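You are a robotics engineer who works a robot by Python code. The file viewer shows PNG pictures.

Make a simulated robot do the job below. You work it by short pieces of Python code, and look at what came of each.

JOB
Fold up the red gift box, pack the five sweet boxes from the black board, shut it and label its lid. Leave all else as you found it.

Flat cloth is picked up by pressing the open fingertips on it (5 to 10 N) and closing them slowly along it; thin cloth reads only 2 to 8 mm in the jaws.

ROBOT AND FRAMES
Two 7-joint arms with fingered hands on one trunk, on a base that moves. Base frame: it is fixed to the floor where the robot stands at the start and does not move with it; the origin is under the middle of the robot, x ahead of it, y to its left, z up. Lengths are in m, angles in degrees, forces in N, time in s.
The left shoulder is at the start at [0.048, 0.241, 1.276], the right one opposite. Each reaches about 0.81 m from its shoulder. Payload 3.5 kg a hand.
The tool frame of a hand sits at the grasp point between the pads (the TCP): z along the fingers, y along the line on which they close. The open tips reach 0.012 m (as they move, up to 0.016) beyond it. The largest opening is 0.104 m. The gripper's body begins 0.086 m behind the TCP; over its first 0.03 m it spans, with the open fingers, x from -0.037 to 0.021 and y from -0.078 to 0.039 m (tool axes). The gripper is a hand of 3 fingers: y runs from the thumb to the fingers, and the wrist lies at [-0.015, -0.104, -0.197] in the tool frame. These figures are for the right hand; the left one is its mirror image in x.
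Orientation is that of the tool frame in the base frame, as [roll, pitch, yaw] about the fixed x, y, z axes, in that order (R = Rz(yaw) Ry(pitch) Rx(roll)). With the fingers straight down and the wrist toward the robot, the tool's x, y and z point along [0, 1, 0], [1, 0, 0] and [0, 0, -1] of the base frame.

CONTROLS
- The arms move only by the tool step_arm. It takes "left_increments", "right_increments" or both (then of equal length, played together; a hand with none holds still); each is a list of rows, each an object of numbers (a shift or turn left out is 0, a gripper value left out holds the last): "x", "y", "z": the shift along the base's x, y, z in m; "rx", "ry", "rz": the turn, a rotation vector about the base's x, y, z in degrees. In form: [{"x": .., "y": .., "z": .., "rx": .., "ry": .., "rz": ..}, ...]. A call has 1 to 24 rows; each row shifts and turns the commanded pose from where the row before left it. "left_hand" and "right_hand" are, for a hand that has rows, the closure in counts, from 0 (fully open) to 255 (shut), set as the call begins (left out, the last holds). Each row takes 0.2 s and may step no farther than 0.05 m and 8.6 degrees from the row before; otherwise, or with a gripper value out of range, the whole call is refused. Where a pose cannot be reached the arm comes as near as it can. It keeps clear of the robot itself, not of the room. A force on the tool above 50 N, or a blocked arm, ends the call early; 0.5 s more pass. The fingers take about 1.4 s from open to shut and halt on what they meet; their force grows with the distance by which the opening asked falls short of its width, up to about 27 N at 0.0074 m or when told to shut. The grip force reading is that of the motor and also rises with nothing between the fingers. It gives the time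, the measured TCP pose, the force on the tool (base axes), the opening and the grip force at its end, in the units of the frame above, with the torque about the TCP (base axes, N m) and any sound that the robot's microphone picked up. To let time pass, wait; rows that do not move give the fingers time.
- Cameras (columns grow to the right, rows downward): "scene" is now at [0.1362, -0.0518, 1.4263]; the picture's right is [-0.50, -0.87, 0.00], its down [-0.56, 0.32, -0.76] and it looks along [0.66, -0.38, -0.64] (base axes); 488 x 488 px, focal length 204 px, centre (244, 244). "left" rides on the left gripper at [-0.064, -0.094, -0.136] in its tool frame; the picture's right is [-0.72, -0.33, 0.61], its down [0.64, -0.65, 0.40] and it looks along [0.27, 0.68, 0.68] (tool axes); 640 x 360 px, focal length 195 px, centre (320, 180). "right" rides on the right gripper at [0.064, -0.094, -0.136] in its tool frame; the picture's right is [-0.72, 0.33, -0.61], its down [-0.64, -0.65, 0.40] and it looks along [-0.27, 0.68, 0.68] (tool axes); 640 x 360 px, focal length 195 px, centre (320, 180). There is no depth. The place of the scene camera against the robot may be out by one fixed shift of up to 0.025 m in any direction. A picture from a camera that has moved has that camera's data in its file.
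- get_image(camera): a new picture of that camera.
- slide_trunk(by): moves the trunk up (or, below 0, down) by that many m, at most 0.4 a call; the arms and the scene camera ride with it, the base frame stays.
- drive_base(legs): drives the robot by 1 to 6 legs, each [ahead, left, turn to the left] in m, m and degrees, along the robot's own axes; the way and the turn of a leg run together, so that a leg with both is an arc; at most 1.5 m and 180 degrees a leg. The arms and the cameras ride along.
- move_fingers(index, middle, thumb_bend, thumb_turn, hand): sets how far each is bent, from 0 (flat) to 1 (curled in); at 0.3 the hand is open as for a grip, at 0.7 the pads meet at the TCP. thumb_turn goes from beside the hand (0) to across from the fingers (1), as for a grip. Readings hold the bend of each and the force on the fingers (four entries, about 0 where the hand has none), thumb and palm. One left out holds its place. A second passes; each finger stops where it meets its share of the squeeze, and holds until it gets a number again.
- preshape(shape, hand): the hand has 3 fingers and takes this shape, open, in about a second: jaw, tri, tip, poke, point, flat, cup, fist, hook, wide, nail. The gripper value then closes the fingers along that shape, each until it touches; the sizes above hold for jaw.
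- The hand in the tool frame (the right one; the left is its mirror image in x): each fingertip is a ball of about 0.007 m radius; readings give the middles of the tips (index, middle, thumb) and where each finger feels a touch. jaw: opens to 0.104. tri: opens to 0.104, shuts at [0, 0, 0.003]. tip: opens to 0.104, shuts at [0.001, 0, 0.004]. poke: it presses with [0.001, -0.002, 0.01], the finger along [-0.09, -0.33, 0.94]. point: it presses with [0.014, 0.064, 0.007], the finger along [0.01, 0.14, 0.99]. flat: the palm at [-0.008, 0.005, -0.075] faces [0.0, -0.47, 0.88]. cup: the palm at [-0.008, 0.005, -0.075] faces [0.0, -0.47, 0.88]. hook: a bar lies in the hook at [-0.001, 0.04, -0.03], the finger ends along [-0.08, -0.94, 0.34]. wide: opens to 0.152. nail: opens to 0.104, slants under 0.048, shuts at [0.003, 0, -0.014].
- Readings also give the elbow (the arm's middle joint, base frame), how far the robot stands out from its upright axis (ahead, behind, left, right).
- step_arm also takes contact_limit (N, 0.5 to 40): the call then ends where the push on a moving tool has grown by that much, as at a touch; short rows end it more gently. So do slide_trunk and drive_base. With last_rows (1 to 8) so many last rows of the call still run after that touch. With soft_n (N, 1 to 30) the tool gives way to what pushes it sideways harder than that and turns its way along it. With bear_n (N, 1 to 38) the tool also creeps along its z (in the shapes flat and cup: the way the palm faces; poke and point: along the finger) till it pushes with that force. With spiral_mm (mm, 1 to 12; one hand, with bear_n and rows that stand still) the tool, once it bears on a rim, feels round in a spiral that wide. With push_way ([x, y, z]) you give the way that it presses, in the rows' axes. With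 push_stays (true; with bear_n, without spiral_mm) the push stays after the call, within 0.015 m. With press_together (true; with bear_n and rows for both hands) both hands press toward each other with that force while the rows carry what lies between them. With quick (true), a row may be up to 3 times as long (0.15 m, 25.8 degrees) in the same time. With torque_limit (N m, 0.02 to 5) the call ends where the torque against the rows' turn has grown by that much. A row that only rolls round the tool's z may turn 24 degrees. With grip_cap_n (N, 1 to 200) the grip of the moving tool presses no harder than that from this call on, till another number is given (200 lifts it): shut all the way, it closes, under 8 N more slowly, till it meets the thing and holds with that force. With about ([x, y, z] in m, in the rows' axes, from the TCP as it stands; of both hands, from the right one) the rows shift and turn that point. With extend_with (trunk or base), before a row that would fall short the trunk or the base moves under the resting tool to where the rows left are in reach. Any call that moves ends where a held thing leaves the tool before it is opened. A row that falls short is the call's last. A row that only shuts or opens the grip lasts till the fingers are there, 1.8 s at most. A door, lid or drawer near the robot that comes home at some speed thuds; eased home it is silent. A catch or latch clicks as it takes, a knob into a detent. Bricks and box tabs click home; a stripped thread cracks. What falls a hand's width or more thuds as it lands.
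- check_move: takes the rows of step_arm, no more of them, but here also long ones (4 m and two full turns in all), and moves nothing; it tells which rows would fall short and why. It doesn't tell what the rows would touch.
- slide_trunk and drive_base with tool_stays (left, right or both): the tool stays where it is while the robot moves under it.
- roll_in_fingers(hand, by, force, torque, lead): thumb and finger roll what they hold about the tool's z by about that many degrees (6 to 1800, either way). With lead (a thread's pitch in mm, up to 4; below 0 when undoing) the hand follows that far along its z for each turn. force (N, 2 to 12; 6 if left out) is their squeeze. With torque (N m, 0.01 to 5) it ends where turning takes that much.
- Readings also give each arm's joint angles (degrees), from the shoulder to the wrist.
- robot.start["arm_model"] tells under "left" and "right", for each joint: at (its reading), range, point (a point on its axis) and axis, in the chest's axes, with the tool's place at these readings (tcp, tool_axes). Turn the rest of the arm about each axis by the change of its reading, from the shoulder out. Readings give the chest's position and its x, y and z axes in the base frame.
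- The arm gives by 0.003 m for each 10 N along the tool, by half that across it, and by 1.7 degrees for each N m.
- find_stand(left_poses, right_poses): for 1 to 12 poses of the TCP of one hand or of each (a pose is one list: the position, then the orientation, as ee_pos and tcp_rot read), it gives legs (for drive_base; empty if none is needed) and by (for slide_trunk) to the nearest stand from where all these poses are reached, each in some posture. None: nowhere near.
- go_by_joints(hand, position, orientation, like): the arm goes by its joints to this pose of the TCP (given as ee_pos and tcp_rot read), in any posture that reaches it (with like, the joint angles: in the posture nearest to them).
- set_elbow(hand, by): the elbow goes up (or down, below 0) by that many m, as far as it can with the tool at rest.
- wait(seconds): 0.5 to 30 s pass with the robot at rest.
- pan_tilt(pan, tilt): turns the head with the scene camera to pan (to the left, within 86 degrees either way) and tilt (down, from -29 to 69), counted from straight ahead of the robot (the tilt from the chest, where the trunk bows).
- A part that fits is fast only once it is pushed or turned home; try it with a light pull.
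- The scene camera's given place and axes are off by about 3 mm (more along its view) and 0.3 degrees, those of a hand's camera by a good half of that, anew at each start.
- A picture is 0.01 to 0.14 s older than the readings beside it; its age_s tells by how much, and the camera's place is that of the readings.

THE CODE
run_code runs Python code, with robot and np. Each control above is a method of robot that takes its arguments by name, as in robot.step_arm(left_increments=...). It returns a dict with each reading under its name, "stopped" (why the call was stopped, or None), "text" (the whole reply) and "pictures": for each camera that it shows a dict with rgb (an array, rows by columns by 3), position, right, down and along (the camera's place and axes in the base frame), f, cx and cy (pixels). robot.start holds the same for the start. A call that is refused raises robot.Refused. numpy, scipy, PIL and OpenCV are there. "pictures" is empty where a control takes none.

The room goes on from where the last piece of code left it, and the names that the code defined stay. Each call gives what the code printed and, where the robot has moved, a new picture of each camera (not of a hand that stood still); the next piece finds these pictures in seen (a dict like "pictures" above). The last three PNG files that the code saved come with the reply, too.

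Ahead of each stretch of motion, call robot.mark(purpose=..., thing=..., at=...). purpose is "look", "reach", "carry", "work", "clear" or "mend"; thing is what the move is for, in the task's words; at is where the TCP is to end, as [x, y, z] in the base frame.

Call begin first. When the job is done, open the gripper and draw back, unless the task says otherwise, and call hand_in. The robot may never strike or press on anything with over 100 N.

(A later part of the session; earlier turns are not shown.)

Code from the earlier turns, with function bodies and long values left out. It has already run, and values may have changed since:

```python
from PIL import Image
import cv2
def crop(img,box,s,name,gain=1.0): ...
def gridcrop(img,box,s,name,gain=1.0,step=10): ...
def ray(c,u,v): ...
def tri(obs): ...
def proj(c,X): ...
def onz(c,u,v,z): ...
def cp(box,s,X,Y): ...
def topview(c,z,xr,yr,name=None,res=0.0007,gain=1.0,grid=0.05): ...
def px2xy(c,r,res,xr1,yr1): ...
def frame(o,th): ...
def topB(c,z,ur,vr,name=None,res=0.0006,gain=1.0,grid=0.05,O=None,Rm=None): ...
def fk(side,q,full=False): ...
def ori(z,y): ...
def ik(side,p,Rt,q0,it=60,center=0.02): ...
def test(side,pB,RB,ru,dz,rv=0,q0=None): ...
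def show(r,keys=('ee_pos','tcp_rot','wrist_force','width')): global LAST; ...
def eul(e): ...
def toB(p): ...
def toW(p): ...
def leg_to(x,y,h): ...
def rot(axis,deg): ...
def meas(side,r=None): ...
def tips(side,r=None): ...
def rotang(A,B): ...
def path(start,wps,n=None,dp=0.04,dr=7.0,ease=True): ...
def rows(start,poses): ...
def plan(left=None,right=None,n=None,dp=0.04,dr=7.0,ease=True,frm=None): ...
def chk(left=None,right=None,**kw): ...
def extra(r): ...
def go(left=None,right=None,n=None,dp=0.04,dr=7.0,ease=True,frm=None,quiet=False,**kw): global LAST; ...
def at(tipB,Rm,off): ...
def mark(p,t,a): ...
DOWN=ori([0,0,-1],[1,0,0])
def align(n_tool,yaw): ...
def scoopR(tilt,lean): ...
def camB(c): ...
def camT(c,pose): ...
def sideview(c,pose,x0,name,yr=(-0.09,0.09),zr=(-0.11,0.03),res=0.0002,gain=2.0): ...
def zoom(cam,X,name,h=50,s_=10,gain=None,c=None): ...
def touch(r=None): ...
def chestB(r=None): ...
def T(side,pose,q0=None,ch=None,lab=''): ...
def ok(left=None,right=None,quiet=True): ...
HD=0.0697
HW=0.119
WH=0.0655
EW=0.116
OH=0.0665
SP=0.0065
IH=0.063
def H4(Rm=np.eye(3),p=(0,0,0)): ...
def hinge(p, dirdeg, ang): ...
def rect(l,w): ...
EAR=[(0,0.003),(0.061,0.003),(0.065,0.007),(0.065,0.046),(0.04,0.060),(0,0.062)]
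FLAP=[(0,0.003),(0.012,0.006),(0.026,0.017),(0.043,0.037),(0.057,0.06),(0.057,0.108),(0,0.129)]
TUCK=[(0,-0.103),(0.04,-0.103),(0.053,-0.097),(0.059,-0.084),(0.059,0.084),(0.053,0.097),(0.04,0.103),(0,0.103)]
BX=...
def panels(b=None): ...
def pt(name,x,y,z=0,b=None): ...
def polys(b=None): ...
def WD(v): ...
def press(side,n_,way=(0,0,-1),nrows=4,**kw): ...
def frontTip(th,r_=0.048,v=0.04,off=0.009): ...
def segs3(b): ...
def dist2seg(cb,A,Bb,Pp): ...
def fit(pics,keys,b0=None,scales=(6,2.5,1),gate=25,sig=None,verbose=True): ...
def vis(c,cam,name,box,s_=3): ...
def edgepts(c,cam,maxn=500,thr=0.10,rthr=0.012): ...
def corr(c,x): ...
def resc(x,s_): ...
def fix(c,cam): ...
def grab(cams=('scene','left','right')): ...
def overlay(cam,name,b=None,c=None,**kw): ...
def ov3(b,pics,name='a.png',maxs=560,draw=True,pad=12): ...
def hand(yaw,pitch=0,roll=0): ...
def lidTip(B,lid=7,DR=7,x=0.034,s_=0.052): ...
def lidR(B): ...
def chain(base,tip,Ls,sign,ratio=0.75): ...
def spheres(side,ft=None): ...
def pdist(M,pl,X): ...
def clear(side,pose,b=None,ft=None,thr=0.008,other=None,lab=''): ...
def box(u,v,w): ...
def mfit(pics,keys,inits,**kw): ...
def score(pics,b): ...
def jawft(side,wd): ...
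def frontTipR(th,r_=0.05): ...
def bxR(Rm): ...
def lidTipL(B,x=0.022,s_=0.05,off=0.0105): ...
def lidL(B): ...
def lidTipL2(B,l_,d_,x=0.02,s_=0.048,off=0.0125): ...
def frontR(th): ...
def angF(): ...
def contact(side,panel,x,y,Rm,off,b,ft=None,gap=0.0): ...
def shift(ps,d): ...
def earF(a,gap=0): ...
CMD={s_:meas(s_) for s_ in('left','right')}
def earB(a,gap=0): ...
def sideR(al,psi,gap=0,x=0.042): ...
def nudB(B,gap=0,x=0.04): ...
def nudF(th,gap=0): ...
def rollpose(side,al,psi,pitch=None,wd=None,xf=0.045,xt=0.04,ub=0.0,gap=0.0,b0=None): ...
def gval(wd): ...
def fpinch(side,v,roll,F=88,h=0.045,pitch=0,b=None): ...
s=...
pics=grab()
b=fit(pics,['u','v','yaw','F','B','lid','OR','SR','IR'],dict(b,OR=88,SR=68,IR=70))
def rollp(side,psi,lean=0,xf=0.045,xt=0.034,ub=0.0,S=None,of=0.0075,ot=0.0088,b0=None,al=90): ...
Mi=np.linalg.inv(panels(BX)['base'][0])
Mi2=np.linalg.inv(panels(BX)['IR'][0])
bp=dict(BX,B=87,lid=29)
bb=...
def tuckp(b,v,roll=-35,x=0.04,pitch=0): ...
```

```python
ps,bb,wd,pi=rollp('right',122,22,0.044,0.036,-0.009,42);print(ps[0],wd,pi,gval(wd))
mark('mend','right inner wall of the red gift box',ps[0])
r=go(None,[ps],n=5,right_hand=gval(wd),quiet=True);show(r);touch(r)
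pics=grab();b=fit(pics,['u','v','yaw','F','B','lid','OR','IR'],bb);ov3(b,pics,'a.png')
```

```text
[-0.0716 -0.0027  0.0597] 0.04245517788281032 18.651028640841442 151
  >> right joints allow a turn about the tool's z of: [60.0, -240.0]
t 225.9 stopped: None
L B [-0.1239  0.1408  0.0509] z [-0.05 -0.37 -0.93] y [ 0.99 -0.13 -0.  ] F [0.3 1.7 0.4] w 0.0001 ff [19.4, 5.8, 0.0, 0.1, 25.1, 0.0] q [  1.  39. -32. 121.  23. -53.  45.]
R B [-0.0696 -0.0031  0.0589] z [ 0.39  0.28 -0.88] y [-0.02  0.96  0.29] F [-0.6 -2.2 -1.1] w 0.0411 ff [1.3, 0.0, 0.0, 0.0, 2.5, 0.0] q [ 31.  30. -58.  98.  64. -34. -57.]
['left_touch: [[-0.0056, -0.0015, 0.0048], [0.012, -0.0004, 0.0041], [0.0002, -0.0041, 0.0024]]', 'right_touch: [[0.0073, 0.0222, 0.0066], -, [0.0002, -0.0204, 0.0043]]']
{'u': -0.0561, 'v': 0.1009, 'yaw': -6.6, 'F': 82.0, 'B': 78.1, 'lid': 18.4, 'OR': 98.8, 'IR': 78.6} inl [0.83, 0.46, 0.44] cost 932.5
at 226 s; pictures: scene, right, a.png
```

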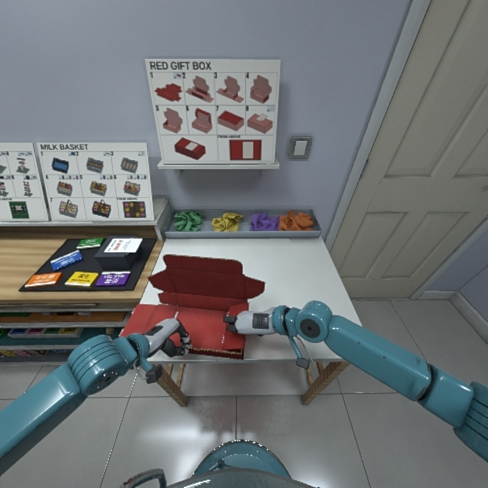

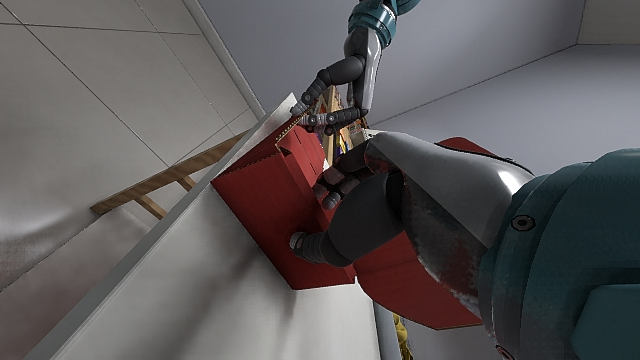

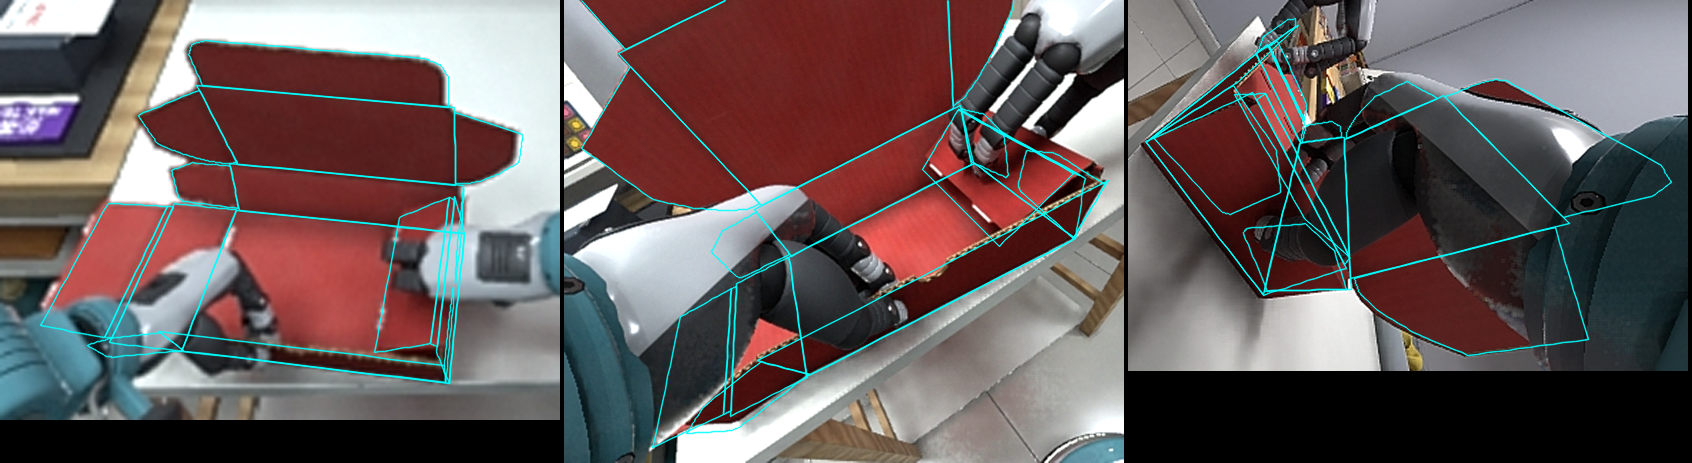

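```python
BX.update({k:b[k] for k in('u','v','yaw','F','B','lid')});BX.update(OR=90,SR=42,IR=78)
CMD['left']=meas('left');p0=CMD['left']
PT=tuckp(BX,0.055,-42,x=0.036,pitch=10);print(PT[0])
w1=(p0[0]+[0,0.012,0.05],p0[1])
w2=(np.array([-0.075,0.2,0.22]),PT[1])
w3=(PT[0]+[-0.035,0.04,0.052],PT[1])
w4=(PT[0]+[-0.004,0.03,0.045],PT[1])
for w in path(p0,[w1,w2,w3,w4,PT],dp=0.03,dr=12): clear('left',w,BX,jawft('left',0.035),thr=0.012)
print(ok([w1,w2,w3,w4,PT]))
mark('reach','lid of the red gift box',PT[0])
r=robot.step_arm(left_increments=[{'x':0}],left_hand=170);LAST=r
go([w1,w2,w3],None,quiet=True);show(LAST)
pics=grab();b=fit(pics,['u','v','yaw','F','B','lid','T','DL']);ov3(b,pics,'a.png')
```

```text
[0.0152 0.1481 0.2388]
 [(9, 'F', 'thumb2'), (10, 'F', 'thumbtip')]
 []
 []
 []
 []
 []
 []
 []
 []
 []
 [(10, 'T', 'middletip')]
 []
 []
 []
True
  >> left joints allow a turn about the tool's z of: [190.0, -140.0]
t 230.1 stopped: None
L B [-0.0202  0.1899  0.29  ] z [ 0.05 -0.68 -0.74] y [ 0.98 -0.11  0.17] F [-0.6  0.2  0.2] w 0.035 ff [0.1, 0.0, 0.1, 0.1, 0.0, 0.1] q [ 25.  56. -18. 120.  72. -50.  41.]
R B [-0.0699 -0.0025  0.0588] z [ 0.38  0.28 -0.88] y [-0.02  0.96  0.29] F [0.6 0.2 1.7] w 0.0384 ff [1.6, 0.1, 0.1, 0.0, 0.2, 0.1] q [ 31.  30. -58.  99.  64. -34. -57.]
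{'u': -0.056, 'v': 0.1014, 'yaw': -6.4, 'F': 82.9, 'B': 79.6, 'lid': 16.4, 'T': -2.1, 'DL': 19.5} inl [0.63, 0.7, 0.41] cost 810.9
at 230 s; pictures: scene, left, a.png
```

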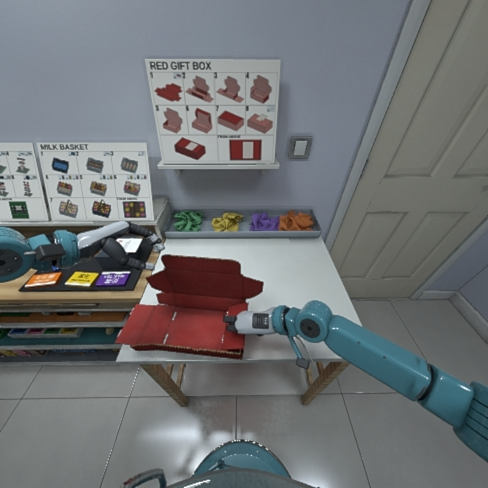

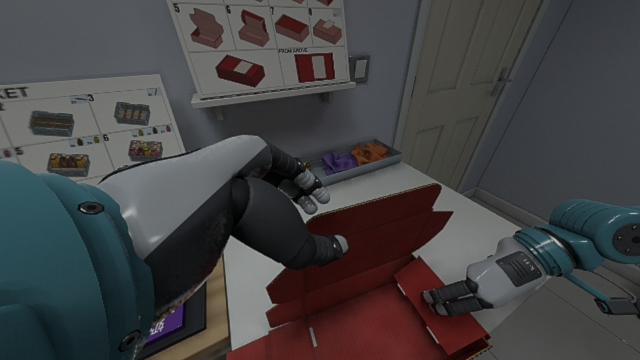

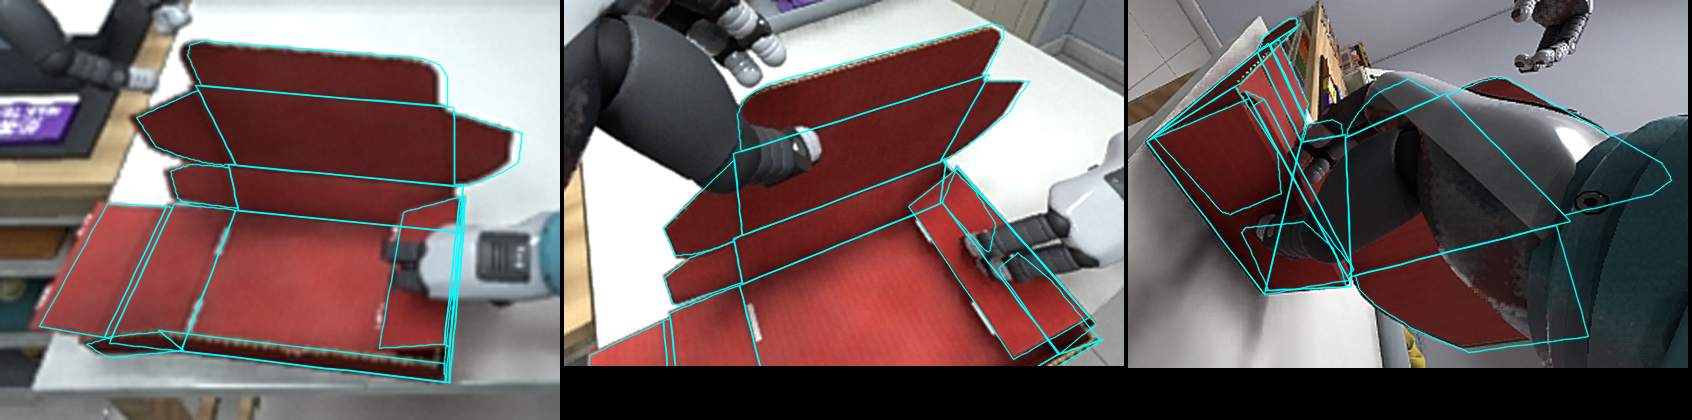

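```python
BX.update(b)
PT=tuckp(BX,0.055,-42,x=0.036,pitch=10)
w4=(PT[0]+[-0.004,0.028,0.04],PT[1])
def tuckpull(b,pitch):
    p=tuckp(b,0.055,-42,x=0.036,pitch=pitch);return (p[0]-0.0175*p[1][:,1],p[1])
P1=tuckpull(dict(BX,B=83,lid=21),16);P2=tuckpull(dict(BX,B=87,lid=26),23);print(P2[0])
print(ok([w4,PT,P1,P2]))
mark('work','lid of the red gift box',P2[0])
go([w4,PT],None,quiet=True,dp=0.03)
go([P1,P2],None,dp=0.015)
pics=grab();b=mfit(pics,['u','v','yaw','F','B','lid','T'],[dict(B=87,lid=26),dict(B=82,lid=32,u=-0.06)]);ov3(b,pics,'a.png')
```

```text
[-0.0588  0.1571  0.2211]
True
  >> left joints allow a turn about the tool's z of: [180.0, -150.0]
  >> left joints allow a turn about the tool's z of: [10.0, -130.0]
left err mm [-0.1 -0.7  0.1] deg 0.1
t 233.4 stopped: None
L B [-0.0589  0.1564  0.2212] z [ 0.22 -0.7  -0.68] y [ 0.91 -0.1   0.39] F [ 0.5 -0.6  0.5] w 0.0352 ff [0.4, 0.2, 0.0, 0.1, 0.0, 0.0] q [  2.  52. -18. 126.  52. -26.  36.]
R B [-0.0703 -0.0027  0.0588] z [ 0.38  0.28 -0.88] y [-0.02  0.96  0.29] F [-0.8  0.6  1.3] w 0.0415 ff [1.0, 0.0, 0.0, 0.0, 0.1, 0.0] q [ 31.  30. -58.  99.  64. -34. -57.]
{'u': -0.0601, 'v': 0.1038, 'yaw': -4.5, 'F': 83.5, 'B': 83.5, 'lid': 30.9, 'T': -6.8} [1056, 2222, 2479]
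{'u': -0.0601, 'v': 0.1038, 'yaw': -4.5, 'F': 83.5, 'B': 83.4, 'lid': 30.9, 'T': -6.8} [1054, 2221, 2480]
at 233 s; pictures: scene, left, a.png
```

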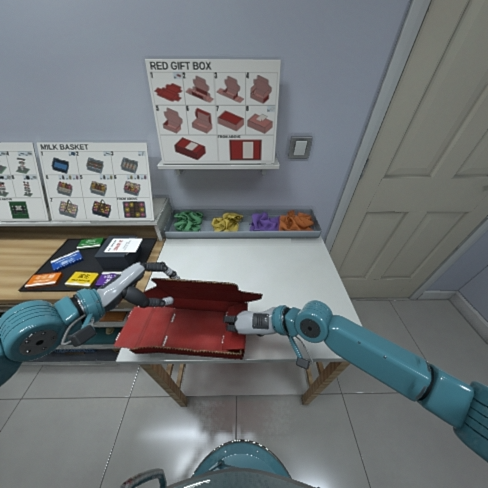

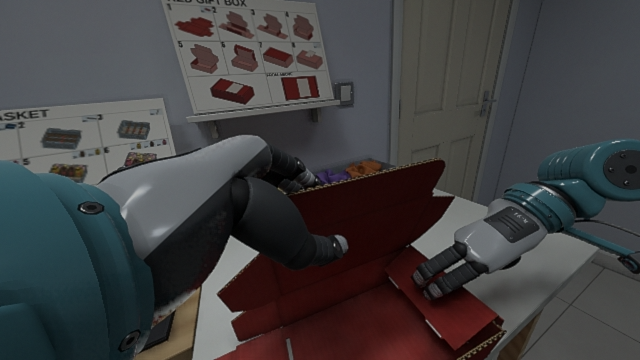

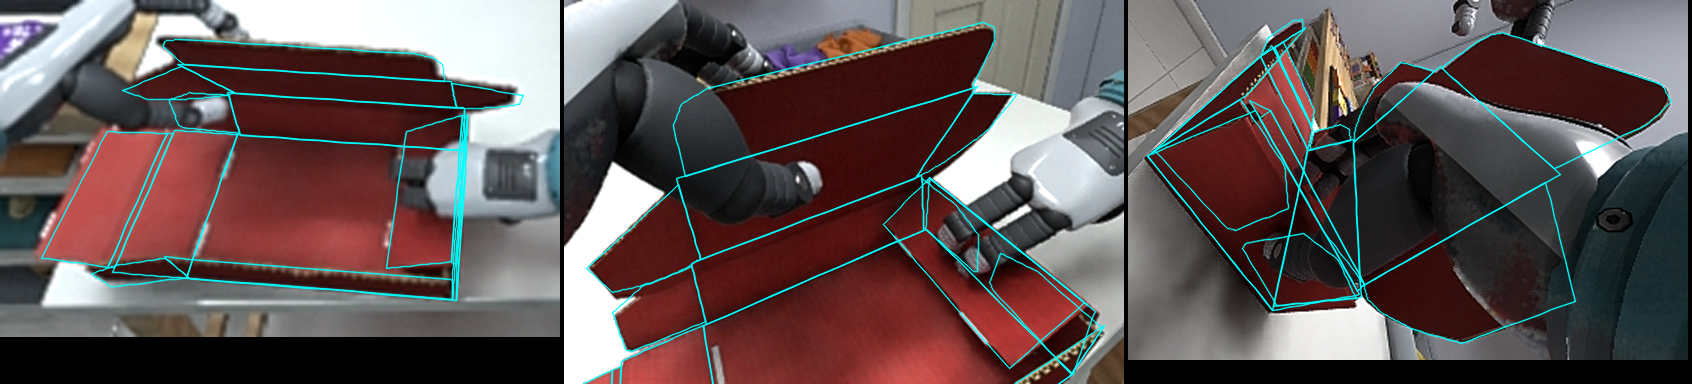

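```python
b=mfit(pics,['u','v','yaw','F','B','lid','T','OR','IR','DR','DL','BL','FL'],[dict(b),dict(b,OR=84,B=86,lid=28),dict(b,v=0.101,B=81,lid=33)]);ov3(b,pics,'a.png')
zoom('left',box(0.05,-0.11,0.05),'b.png',h=45,s_=11,c=pics['left']);
zoom('right',box(0.06,-0.12,0.04),'c.png',h=55,s_=9,c=pics['right'],gain=2.2);
```

```text
{'u': -0.0603, 'v': 0.1035, 'yaw': -4.4, 'F': 83.4, 'B': 82.6, 'lid': 31.9, 'T': -6.0, 'OR': 90.7, 'IR': 75.8, 'DR': 4.8, 'DL': 19.3, 'BL': -2.2, 'FL': -7.4} [1019, 2040, 2684]
{'u': -0.0603, 'v': 0.1035, 'yaw': -4.4, 'F': 83.4, 'B': 82.6, 'lid': 31.9, 'T': -6.0, 'OR': 90.7, 'IR': 75.9, 'DR': 4.9, 'DL': 19.3, 'BL': -2.2, 'FL': -7.4} [1019, 2046, 2683]
{'u': -0.0603, 'v': 0.1035, 'yaw': -4.4, 'F': 83.4, 'B': 82.6, 'lid': 31.9, 'T': -5.9, 'OR': 90.7, 'IR': 75.8, 'DR': 4.9, 'DL': 19.3, 'BL': -2.2, 'FL': -7.2} [1014, 2039, 2684]
at 233 s; pictures: a.png, b.png, c.png
```

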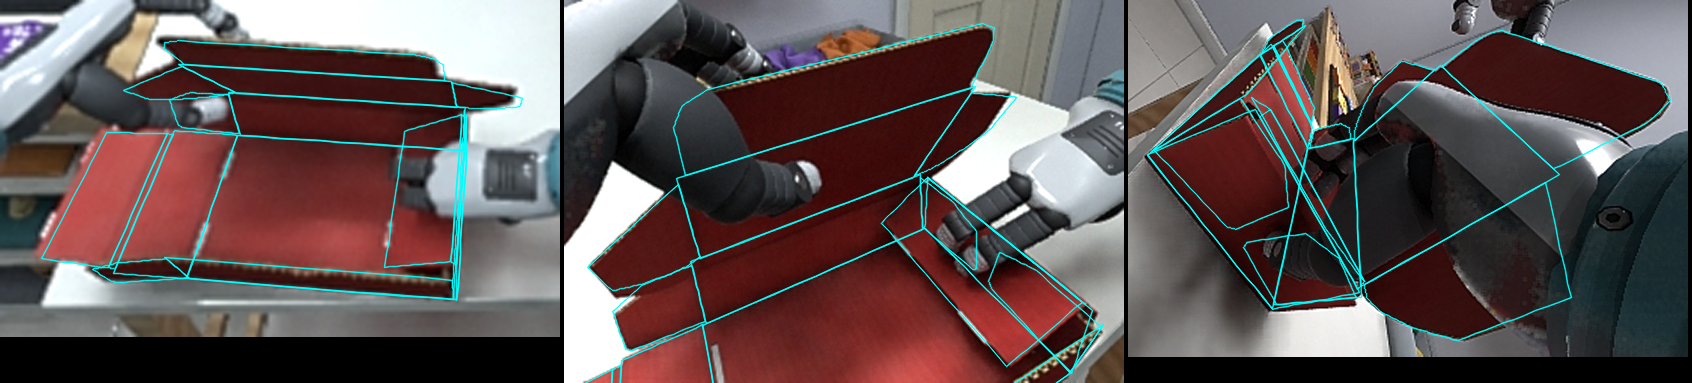

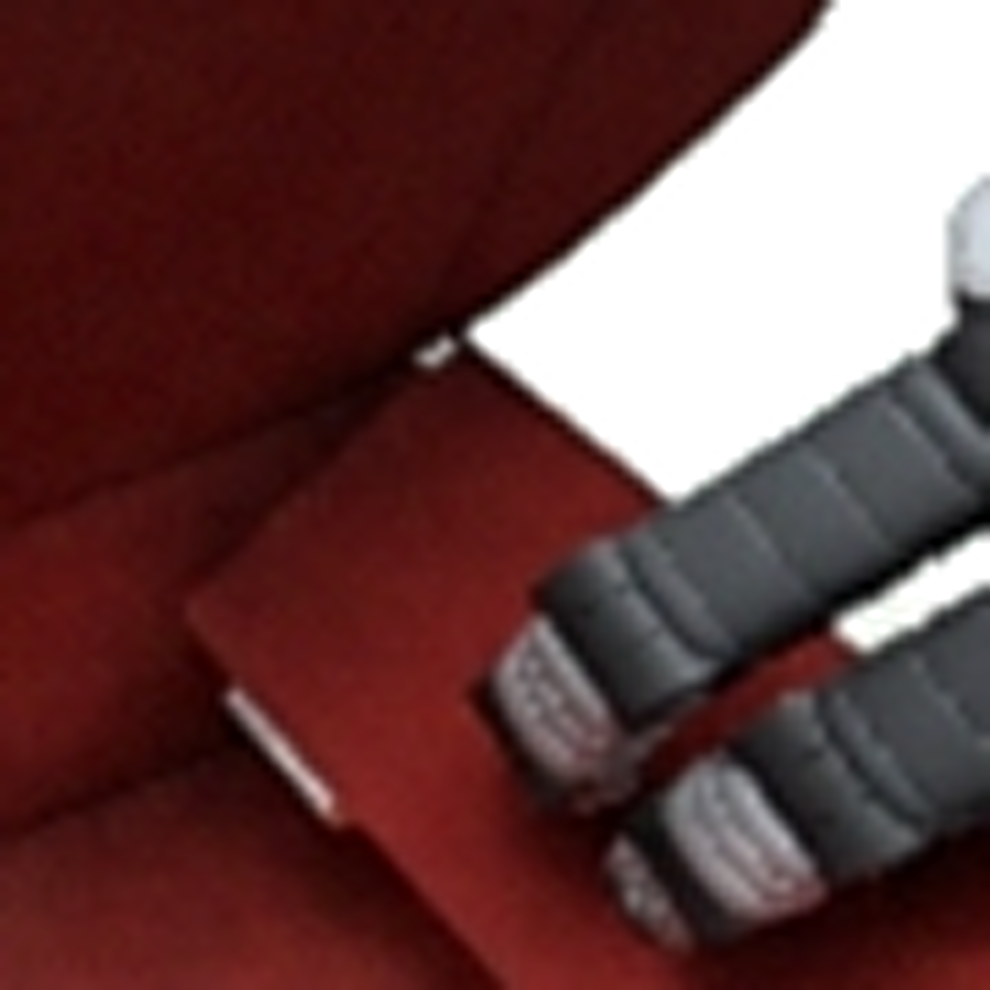

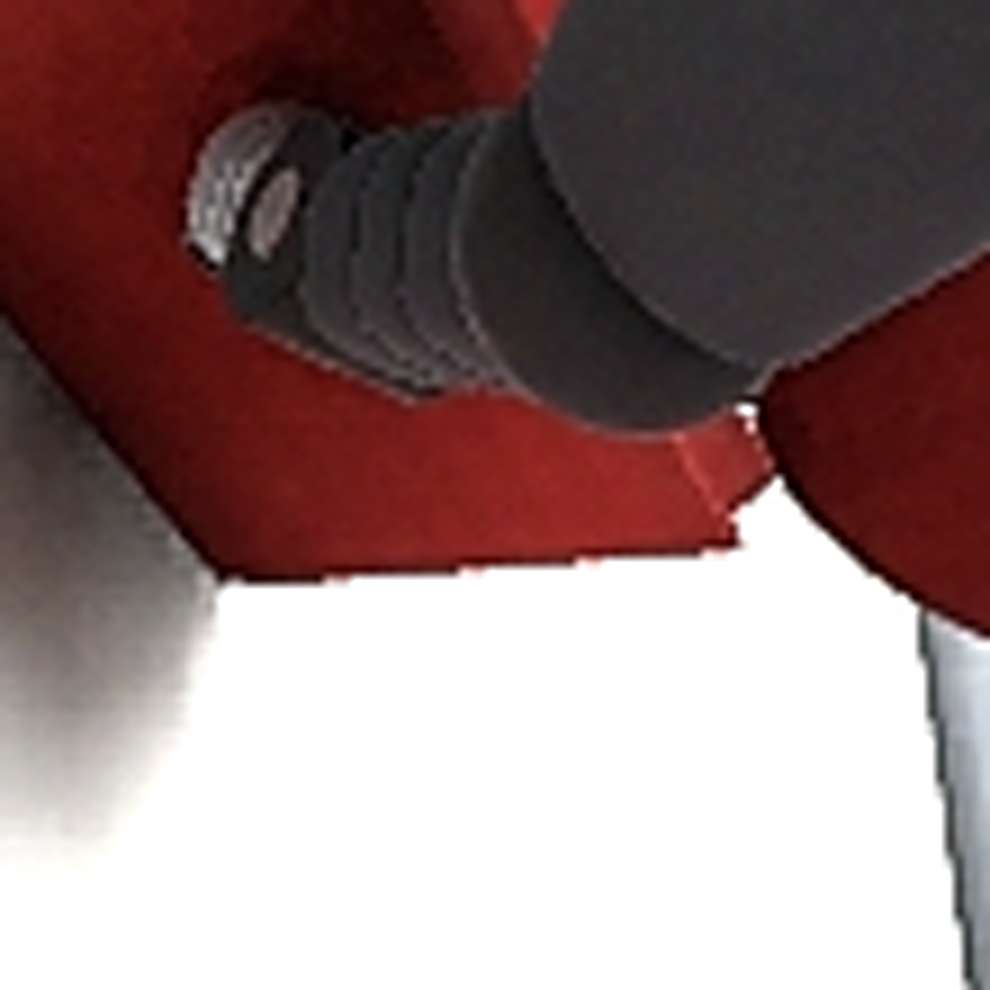

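```python
BX.update(b);BX.update(OR=90)
P3=shift(CMD['left'],(-0.012,0.001,-0.006))
mark('work','right inner wall of the red gift box',rollp('right',178,22,0.043,0.024,-0.01,88)[0][0])
first=True
for psi,S,xt in((140,60,0.033),(160,74,0.028)):
    ps,bb,wd,pi=rollp('right',psi,22,0.044,xt,-0.008,S);print(ps[0],gval(wd))
    r=go([P3] if first else None,[ps],n=3,right_hand=gval(wd),quiet=True);show(r);first=False
    if r['stopped'] or np.linalg.norm(r['right_wrist_force'])>10: break
touch(r)
pics=grab();b=fit(pics,['u','v','yaw','F','B','lid','OR','IR'],bb);ov3(b,pics,'a.png')
zoom('left',box(0.0,-0.11,0.04),'b.png',h=60,s_=8,c=pics['left']);
```

```text
[-0.0723 -0.0003  0.0508] 171
  >> left joints allow a turn about the tool's z of: [10.0, -130.0]
  >> right joints allow a turn about the tool's z of: [60.0, -220.0]
t 234.5 stopped: None
L B [-0.0705  0.1579  0.2156] z [ 0.22 -0.7  -0.68] y [ 0.91 -0.1   0.39] F [ 0.7  0.1 -0.7] w 0.0354 ff [0.5, 0.2, 0.0, 0.1, 0.0, 0.0] q [ -1.  52. -16. 128.  51. -25.  36.]
R B [-0.0709 -0.0009  0.0514] z [ 0.38  0.13 -0.91] y [0.02 0.99 0.14] F [-0.1 -1.3  2.9] w 0.0326 ff [2.4, 0.0, 0.1, 0.0, 2.8, 0.0] q [ 31.  26. -58. 100.  47. -44. -44.]
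[-0.0734 -0.0048  0.0414] 201
  >> right joints allow a turn about the tool's z of: [60.0, -210.0]
t 235.8 stopped: None
L B [-0.0707  0.158   0.2153] z [ 0.22 -0.7  -0.68] y [ 0.91 -0.1   0.39] F [0.4 0.5 0.4] w 0.0355 ff [0.3, 0.0, 0.0, 0.0, 0.1, 0.1] q [ -1.  53. -16. 128.  51. -25.  36.]
R B [-0.0723 -0.0056  0.0419] z [ 0.38  0.01 -0.93] y [0.06 1.   0.04] F [-0.1 -0.2  3.5] w 0.0204 ff [2.1, 1.3, 0.0, 0.0, 3.3, 0.0] q [ 31.  24. -58. 100.  38. -50. -38.]
['left_touch: [[-0.0065, 0.0175, 0.0037], -, -]', 'right_touch: [[0.0063, 0.0093, 0.0035], [-0.0102, 0.0091, 0.0023], [0.0009, -0.003, 0.0007]]']
{'u': -0.068, 'v': 0.1088, 'yaw': -1.0, 'F': 84.4, 'B': 83.9, 'lid': 31.3, 'OR': 88.1, 'IR': 91.8} inl [0.6, 0.31, 0.42] cost 1237.0
at 236 s; pictures: scene, right, left, a.png, b.png
```

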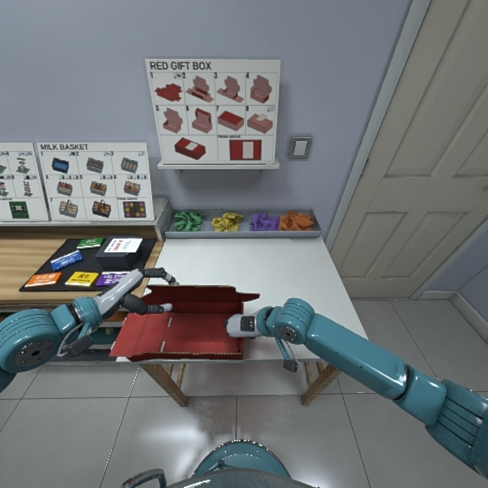

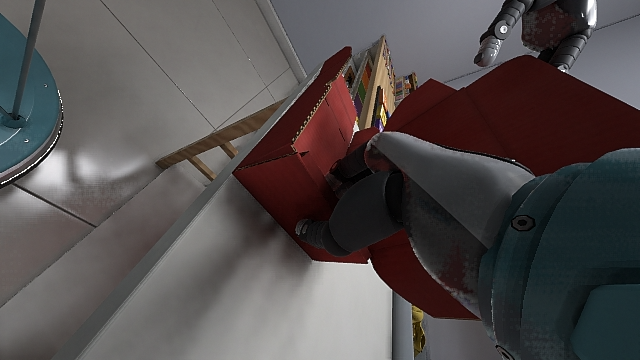

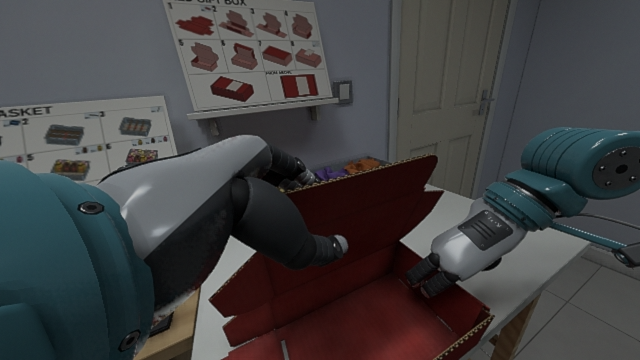

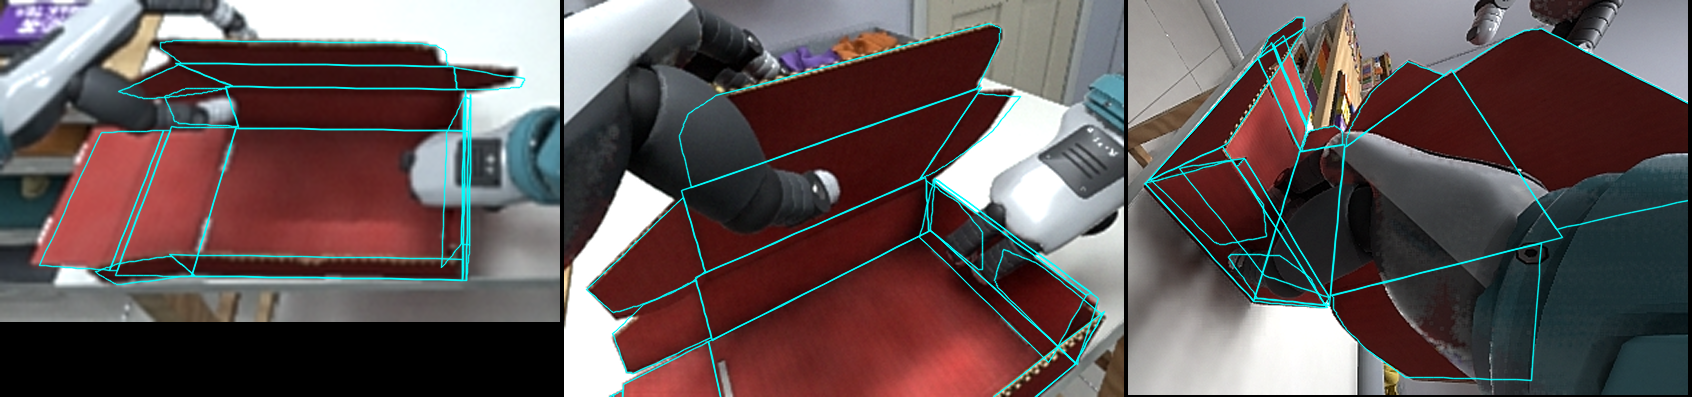

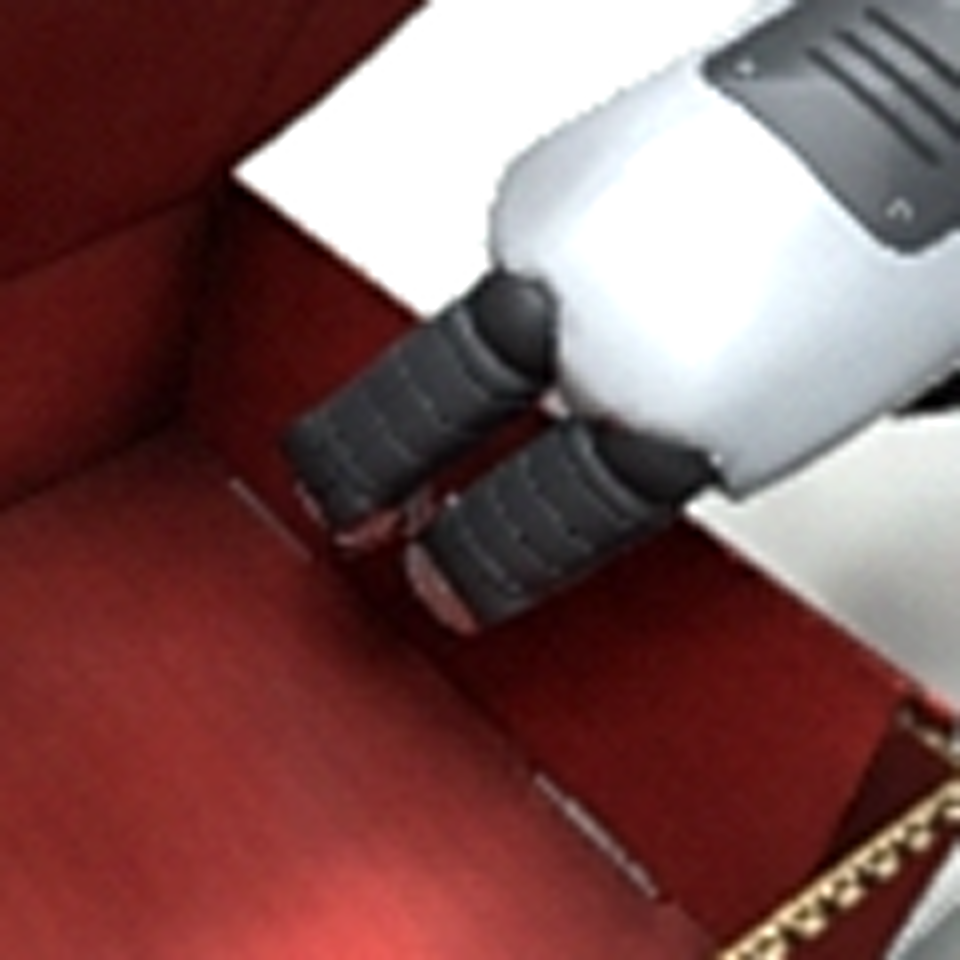

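```python
BX.update(b);BX.update(OR=90)
m=meas('right')
ps=(m[0]+[-0.001,-0.004,-0.007],rot([0,0,1],2.5)@rot([1,0,0],-2)@m[1])
r=go(None,[ps],n=3,right_hand=228,quiet=True);show(r);touch(r)
if not r['stopped']:
    r=robot.step_arm(right_increments=[{'x':0}]*2,right_hand=255);extra(r);show(r);touch(r)
print([l for l in r['text'].split('\n') if 'ound' in l or 'click' in l])
pics=grab();b=fit(pics,['u','v','yaw','F','B','lid','OR','IR'],dict(BX,SR=88,IR=88));ov3(b,pics,'a.png')
zoom('left',box(0.0,-0.11,0.04),'b.png',h=60,s_=8,c=pics['left'],gain=3);
```

```text
>> right joints allow a turn about the tool's z of: [60.0, -200.0]
t 237.4 stopped: None
L B [-0.0709  0.1581  0.2153] z [ 0.22 -0.7  -0.68] y [ 0.91 -0.1   0.39] F [0.7 0.4 0.8] w 0.0354 ff [0.4, 0.1, 0.0, 0.0, 0.0, 0.0] q [ -1.  53. -17. 128.  51. -25.  36.]
R B [-0.0731 -0.0076  0.0391] z [ 0.39 -0.   -0.92] y [0.01 1.   0.  ] F [-0.   1.6  8.6] w 0.0129 ff [8.0, 4.6, 0.0, 0.1, 11.7, 0.0] q [ 32.  24. -60. 100.  40. -51. -40.]
['left_touch: [[-0.0062, 0.0189, 0.0039], -, -]', 'right_touch: [[0.0055, 0.0074, 0.0032], [-0.0105, 0.0066, 0.003], [-0.0011, -0.0018, 0.0009]]']
  >> right joints allow a turn about the tool's z of: [60.0, -200.0]
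t 238.4 stopped: None
L B [-0.0708  0.158   0.2152] z [ 0.21 -0.7  -0.68] y [ 0.91 -0.1   0.39] F [ 0.6  0.5 -0.3] w 0.0363 ff [0.5, 0.0, 0.0, 0.1, 0.0, 0.1] q [ -1.  52. -16. 128.  51. -25.  36.]
R B [-0.0727 -0.0076  0.0388] z [ 0.39 -0.   -0.92] y [0.02 1.   0.  ] F [0.7 2.3 8.7] w 0.0118 ff [14.7, 8.0, 0.0, 0.0, 21.1, 0.1] q [ 32.  24. -60. 100.  40. -51. -40.]
['left_touch: [[-0.0063, 0.0176, 0.0044], -, -]', 'right_touch: [[0.0071, 0.0074, 0.0022], [-0.0112, 0.0065, 0.0021], [0.0006, -0.0019, 0.0004]]']
[]
{'u': -0.0705, 'v': 0.1077, 'yaw': -0.3, 'F': 84.2, 'B': 84.8, 'lid': 29.0, 'OR': 93.1, 'IR': 71.4} inl [0.64, 0.34, 0.43] cost 1174.5
at 238 s; pictures: scene, right, a.png, b.png
```

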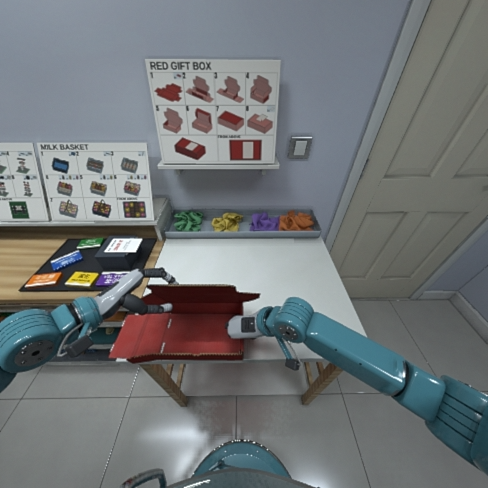

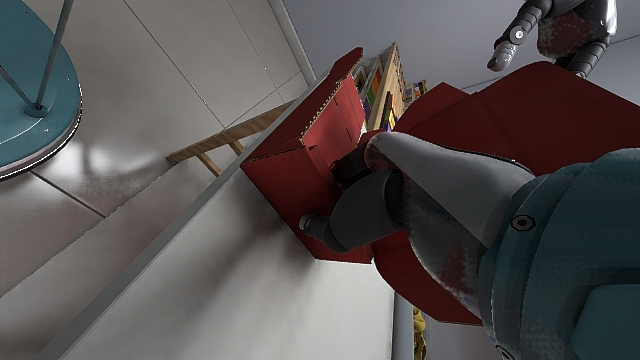

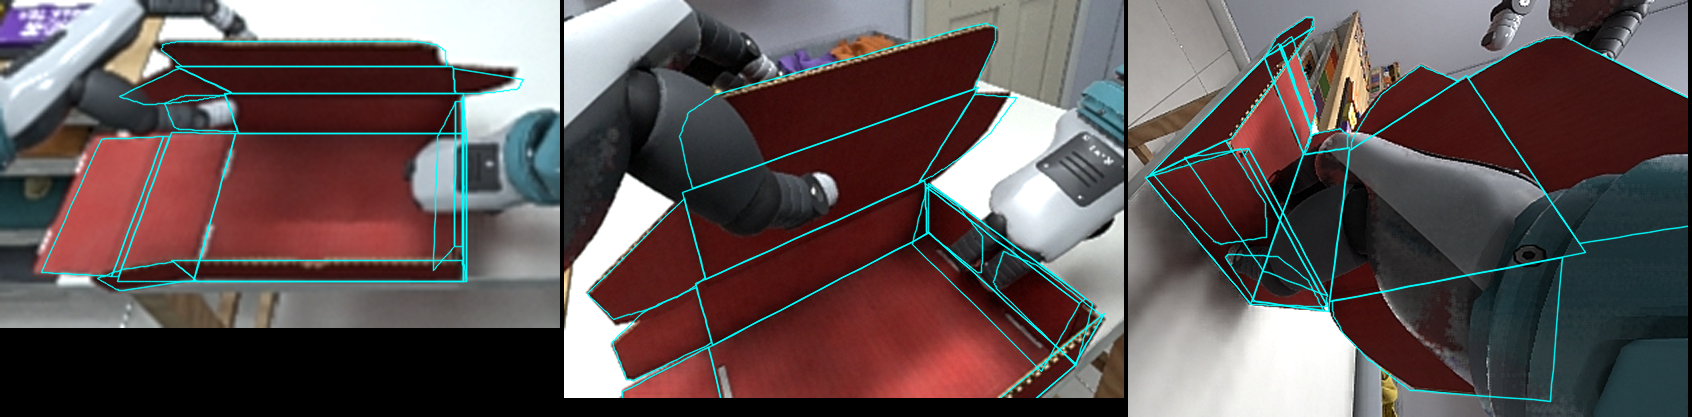

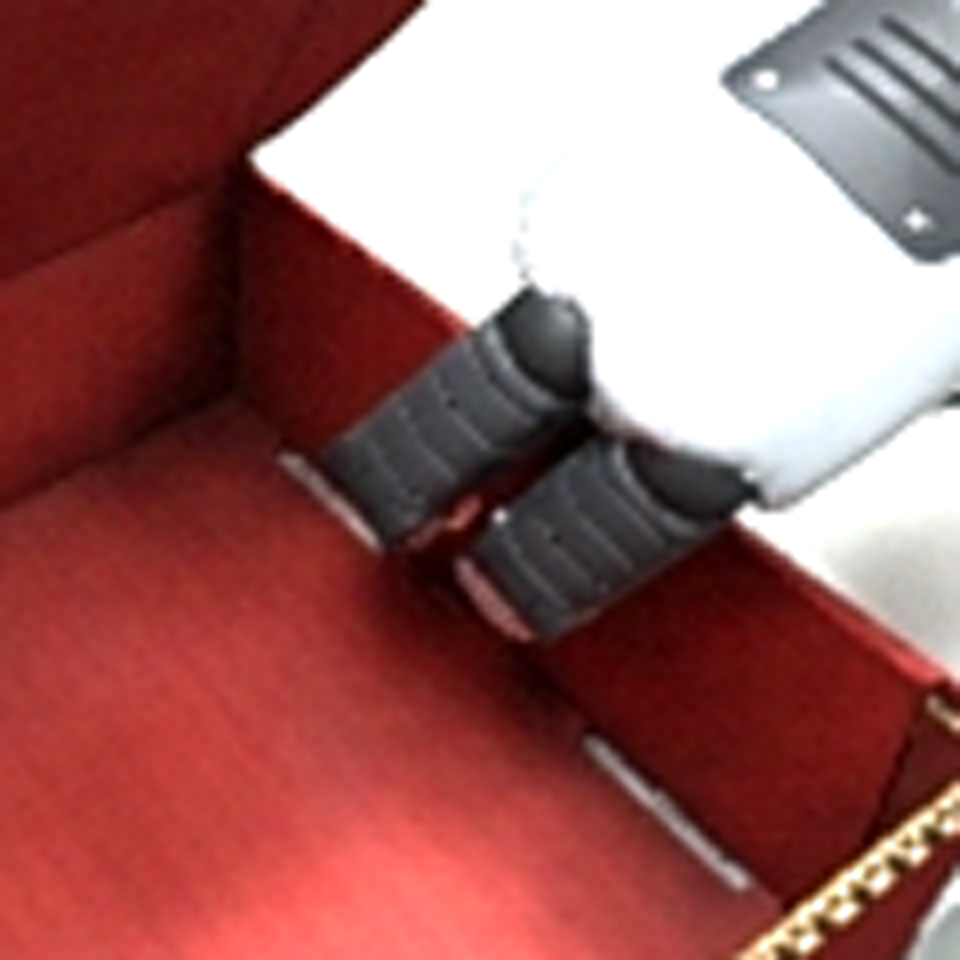

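```python
BX.update({k:b[k] for k in('u','v','yaw','F','B','lid')});BX.update(OR=90,SR=88,IR=91)
rv=WD((-1,0,0))
r=robot.step_arm(right_increments=[{'rx':2.0*rv[0],'ry':2.0*rv[1],'rz':2.0*rv[2]}]*3+[{'x':0}]*4,bear_n=22,push_way=WD((0,0,-1)));extra(r);show(r);touch(r);CMD['right']=meas('right')
pics=grab();zoom('left',box(0.0,-0.11,0.04),'b.png',h=60,s_=8,c=pics['left'],gain=3);
```

```text
  >> right joints allow a turn about the tool's z of: [60.0, -180.0]
t 240.1 stopped: None
L B [-0.0705  0.1594  0.2137] z [ 0.22 -0.7  -0.68] y [ 0.91 -0.1   0.39] F [-0.1 -0.9  0.4] w 0.0339 ff [0.8, 0.0, 0.0, 0.1, 0.0, 0.0] q [ -1.  53. -16. 128.  51. -25.  36.]
R B [-0.0732 -0.0068  0.0358] z [ 0.39 -0.09 -0.92] y [ 0.02  1.   -0.09] F [-2.5 -2.2 21.1] w 0.0121 ff [16.3, 7.7, 0.0, 0.0, 25.4, 0.0] q [ 33.  21. -61.  99.  34. -57. -37.]
['left_touch: [[-0.0071, 0.0182, 0.0053], -, -]', 'right_touch: [[0.0053, 0.0063, 0.002], [-0.0116, 0.0066, 0.0022], [0.0007, -0.0026, 0.0013]]']
at 240 s; pictures: scene, right, b.png
```

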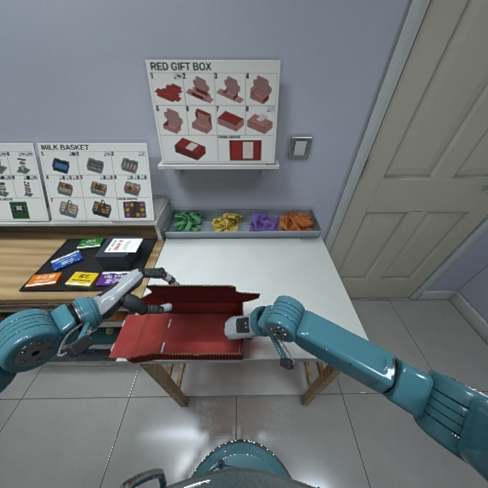

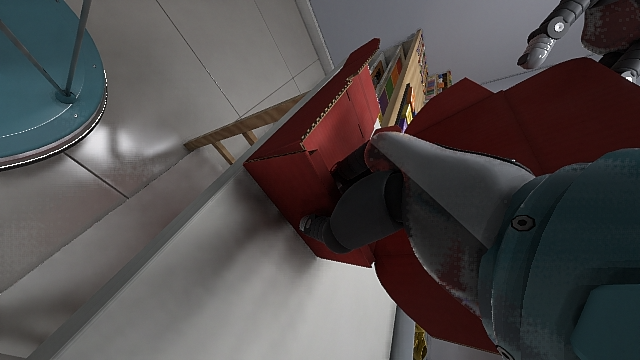

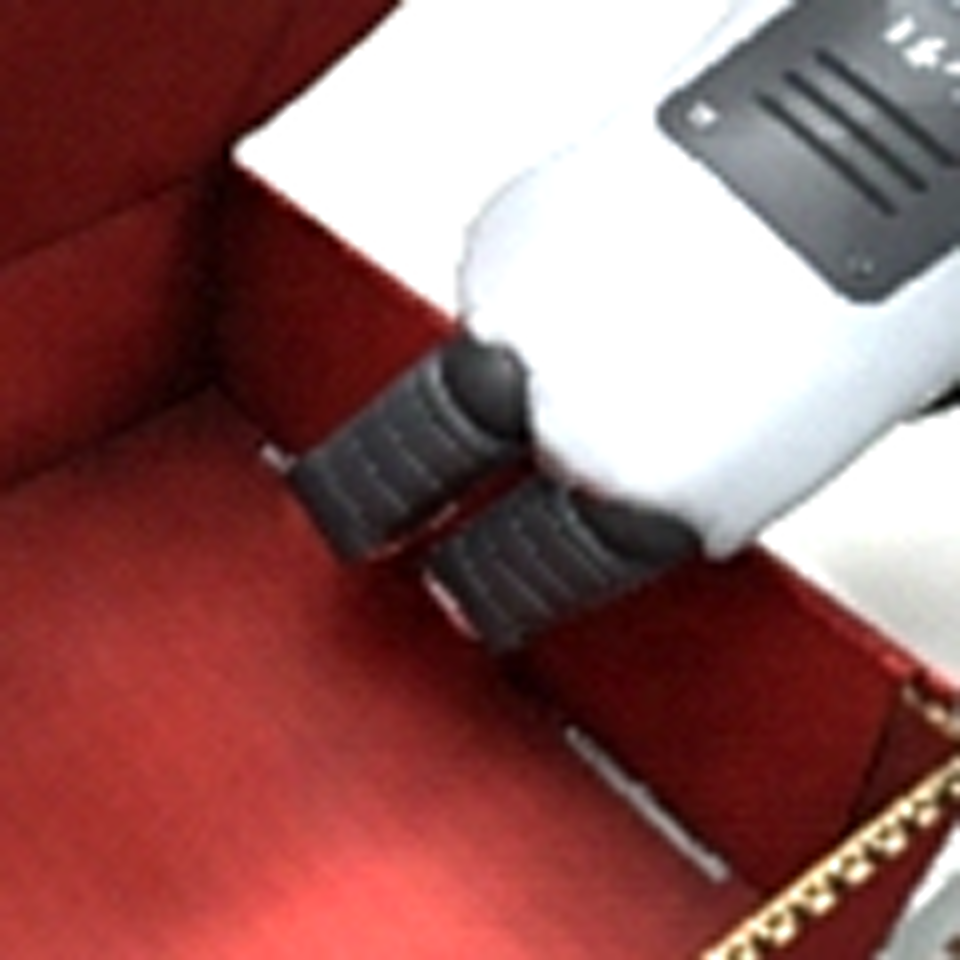

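```python
print(r['text']);print(r.keys())
def avg(cam,n=6):
    cs=[fix(robot.get_image(camera=cam)['pictures'][cam],cam) for i in range(n)]
    c=dict(cs[-1]);c['rgb']=np.mean([x['rgb'].astype(float) for x in cs],0);return c
def zm(c,X,name,h=30,s_=16,gain=2.5,segs=None,gam=1.0):
    cb=camB(c);u,v=proj(cb,np.array(X)).astype(int);H_,W_=c['rgb'].shape[:2]
    x0=int(np.clip(u-h,0,W_-2*h));y0=int(np.clip(v-h,0,H_-2*h))
    im=(np.clip(c['rgb'][y0:y0+2*h,x0:x0+2*h]*gain/255,0,1)**gam*255).astype(np.uint8);im=np.ascontiguousarray(cv2.resize(im,None,fx=s_,fy=s_,interpolation=cv2.INTER_CUBIC))
    for sg in segs or []:
        cv2.polylines(im,[np.round((proj(cb,np.array(sg))-[x0,y0])*s_).astype(np.int32)],False,(0,255,255),1,cv2.LINE_AA)
    Image.fromarray(im).save(name)
cl=avg('left');zm(cl,box(-0.045,-0.112,0.025),'a.png',h=32,s_=15,gain=3.5,gam=0.7)
cr=avg('right');zm(cr,box(-0.06,-0.115,0.055),'b.png',h=32,s_=15,gain=2,gam=0.8)
```

```text
time_s: 240.1
left_ee_pos: [0.4757, -0.2103, 1.0117]
left_tcp_rot: [150.2, 38.0, 70.3]
left_wrist_force: [0.0, -0.9, 0.4]
left_mean force: [0.6, 0.12, -0.15]
left_wrist_torque: [0.0, 0.01, 0.0]
left_width: 0.0339
left_finger_force: 0.0
left_shape: jaw
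left_bend: [0.56, 0.57, 0.56, 1.0]
left_finger forces: [0.8, 0.0, 0.0, 0.1, 0.0, 0.0]
left_fingertips: [[-0.0076, 0.0244, 0.005], [0.0111, 0.0253, 0.0034], [-0.0001, -0.0261, 0.0034]]
left_touch: [[-0.0071, 0.0182, 0.0053], -, -]
left_joint angles: [-1.2, 52.6, -16.5, 127.6, 51.3, -24.8, 36.2]
left_elbow: [0.0831, 0.0683, 1.0834]
right_ee_pos: [0.4903, -0.3759, 0.8338]
right_tcp_rot: [-174.3, 23.1, -173.0]
right_wrist_force: [-2.3, -2.5, 21.1]
right_mean force: [-3.7, -1.8, 22.19]
right_wrist_torque: [0.1, -0.01, -0.01]
right_width: 0.0121
right_finger_force: 27.0
right_shape: jaw
right_bend: [0.7, 0.69, 0.67, 1.0]
right_finger forces: [16.3, 7.7, 0.0, 0.0, 25.4, 0.0]
right_fingertips: [[0.0053, 0.0105, 0.0012], [-0.0113, 0.0105, 0.0022], [-0.0001, -0.0079, 0.0006]]
right_touch: [[0.0053, 0.0063, 0.002], [-0.0116, 0.0066, 0.0022], [0.0007, -0.0026, 0.0013]]
right_joint angles: [33.4, 21.3, -61.1, 99.1, 34.3, -56.8, -37.4]
right_elbow: [0.3056, -0.7192, 1.0278]
right joints allow a turn about the tool's z of: [60.0, -180.0]
trunk travel left (down, up): [-0.372, 0.382]
robot x, y, heading: [0.0737, -0.4105, 5.7]
stands out: [0.476, 0.24, 0.553, 0.396]
chest position: [0.1007, -0.4095, 1.279]
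chest axes: [[0.9919, 0.1016, -0.0759], [-0.1019, 0.9948, 0.0001], [0.0755, 0.0076, 0.9971]]
head pan, tilt: [-0.1, 42.1]
dict_keys(['stopped', 'text', 'time_s', 'left_ee_pos', 'left_tcp_rot', 'left_wrist_force', 'left_mean force', 'left_wrist_torque', 'left_width', 'left_finger_force', 'left_shape', 'left_bend', 'left_finger forces', 'left_fingertips', 'left_touch', 'left_joint angles', 'left_elbow', 'right_ee_pos', 'right_tcp_rot', 'right_wrist_force', 'right_mean force', 'right_wrist_torque', 'right_width', 'right_finger_force', 'right_shape', 'right_bend', 'right_finger forces', 'right_fingertips', 'right_touch', 'right_joint angles', 'right_elbow', "right joints allow a turn about the tool's z of", 'trunk travel left (down, up)', 'robot x, y, heading', 'stands out', 'chest position', 'chest axes', 'head pan, tilt', 'pictures'])
at 240 s; pictures: a.png, b.png
```

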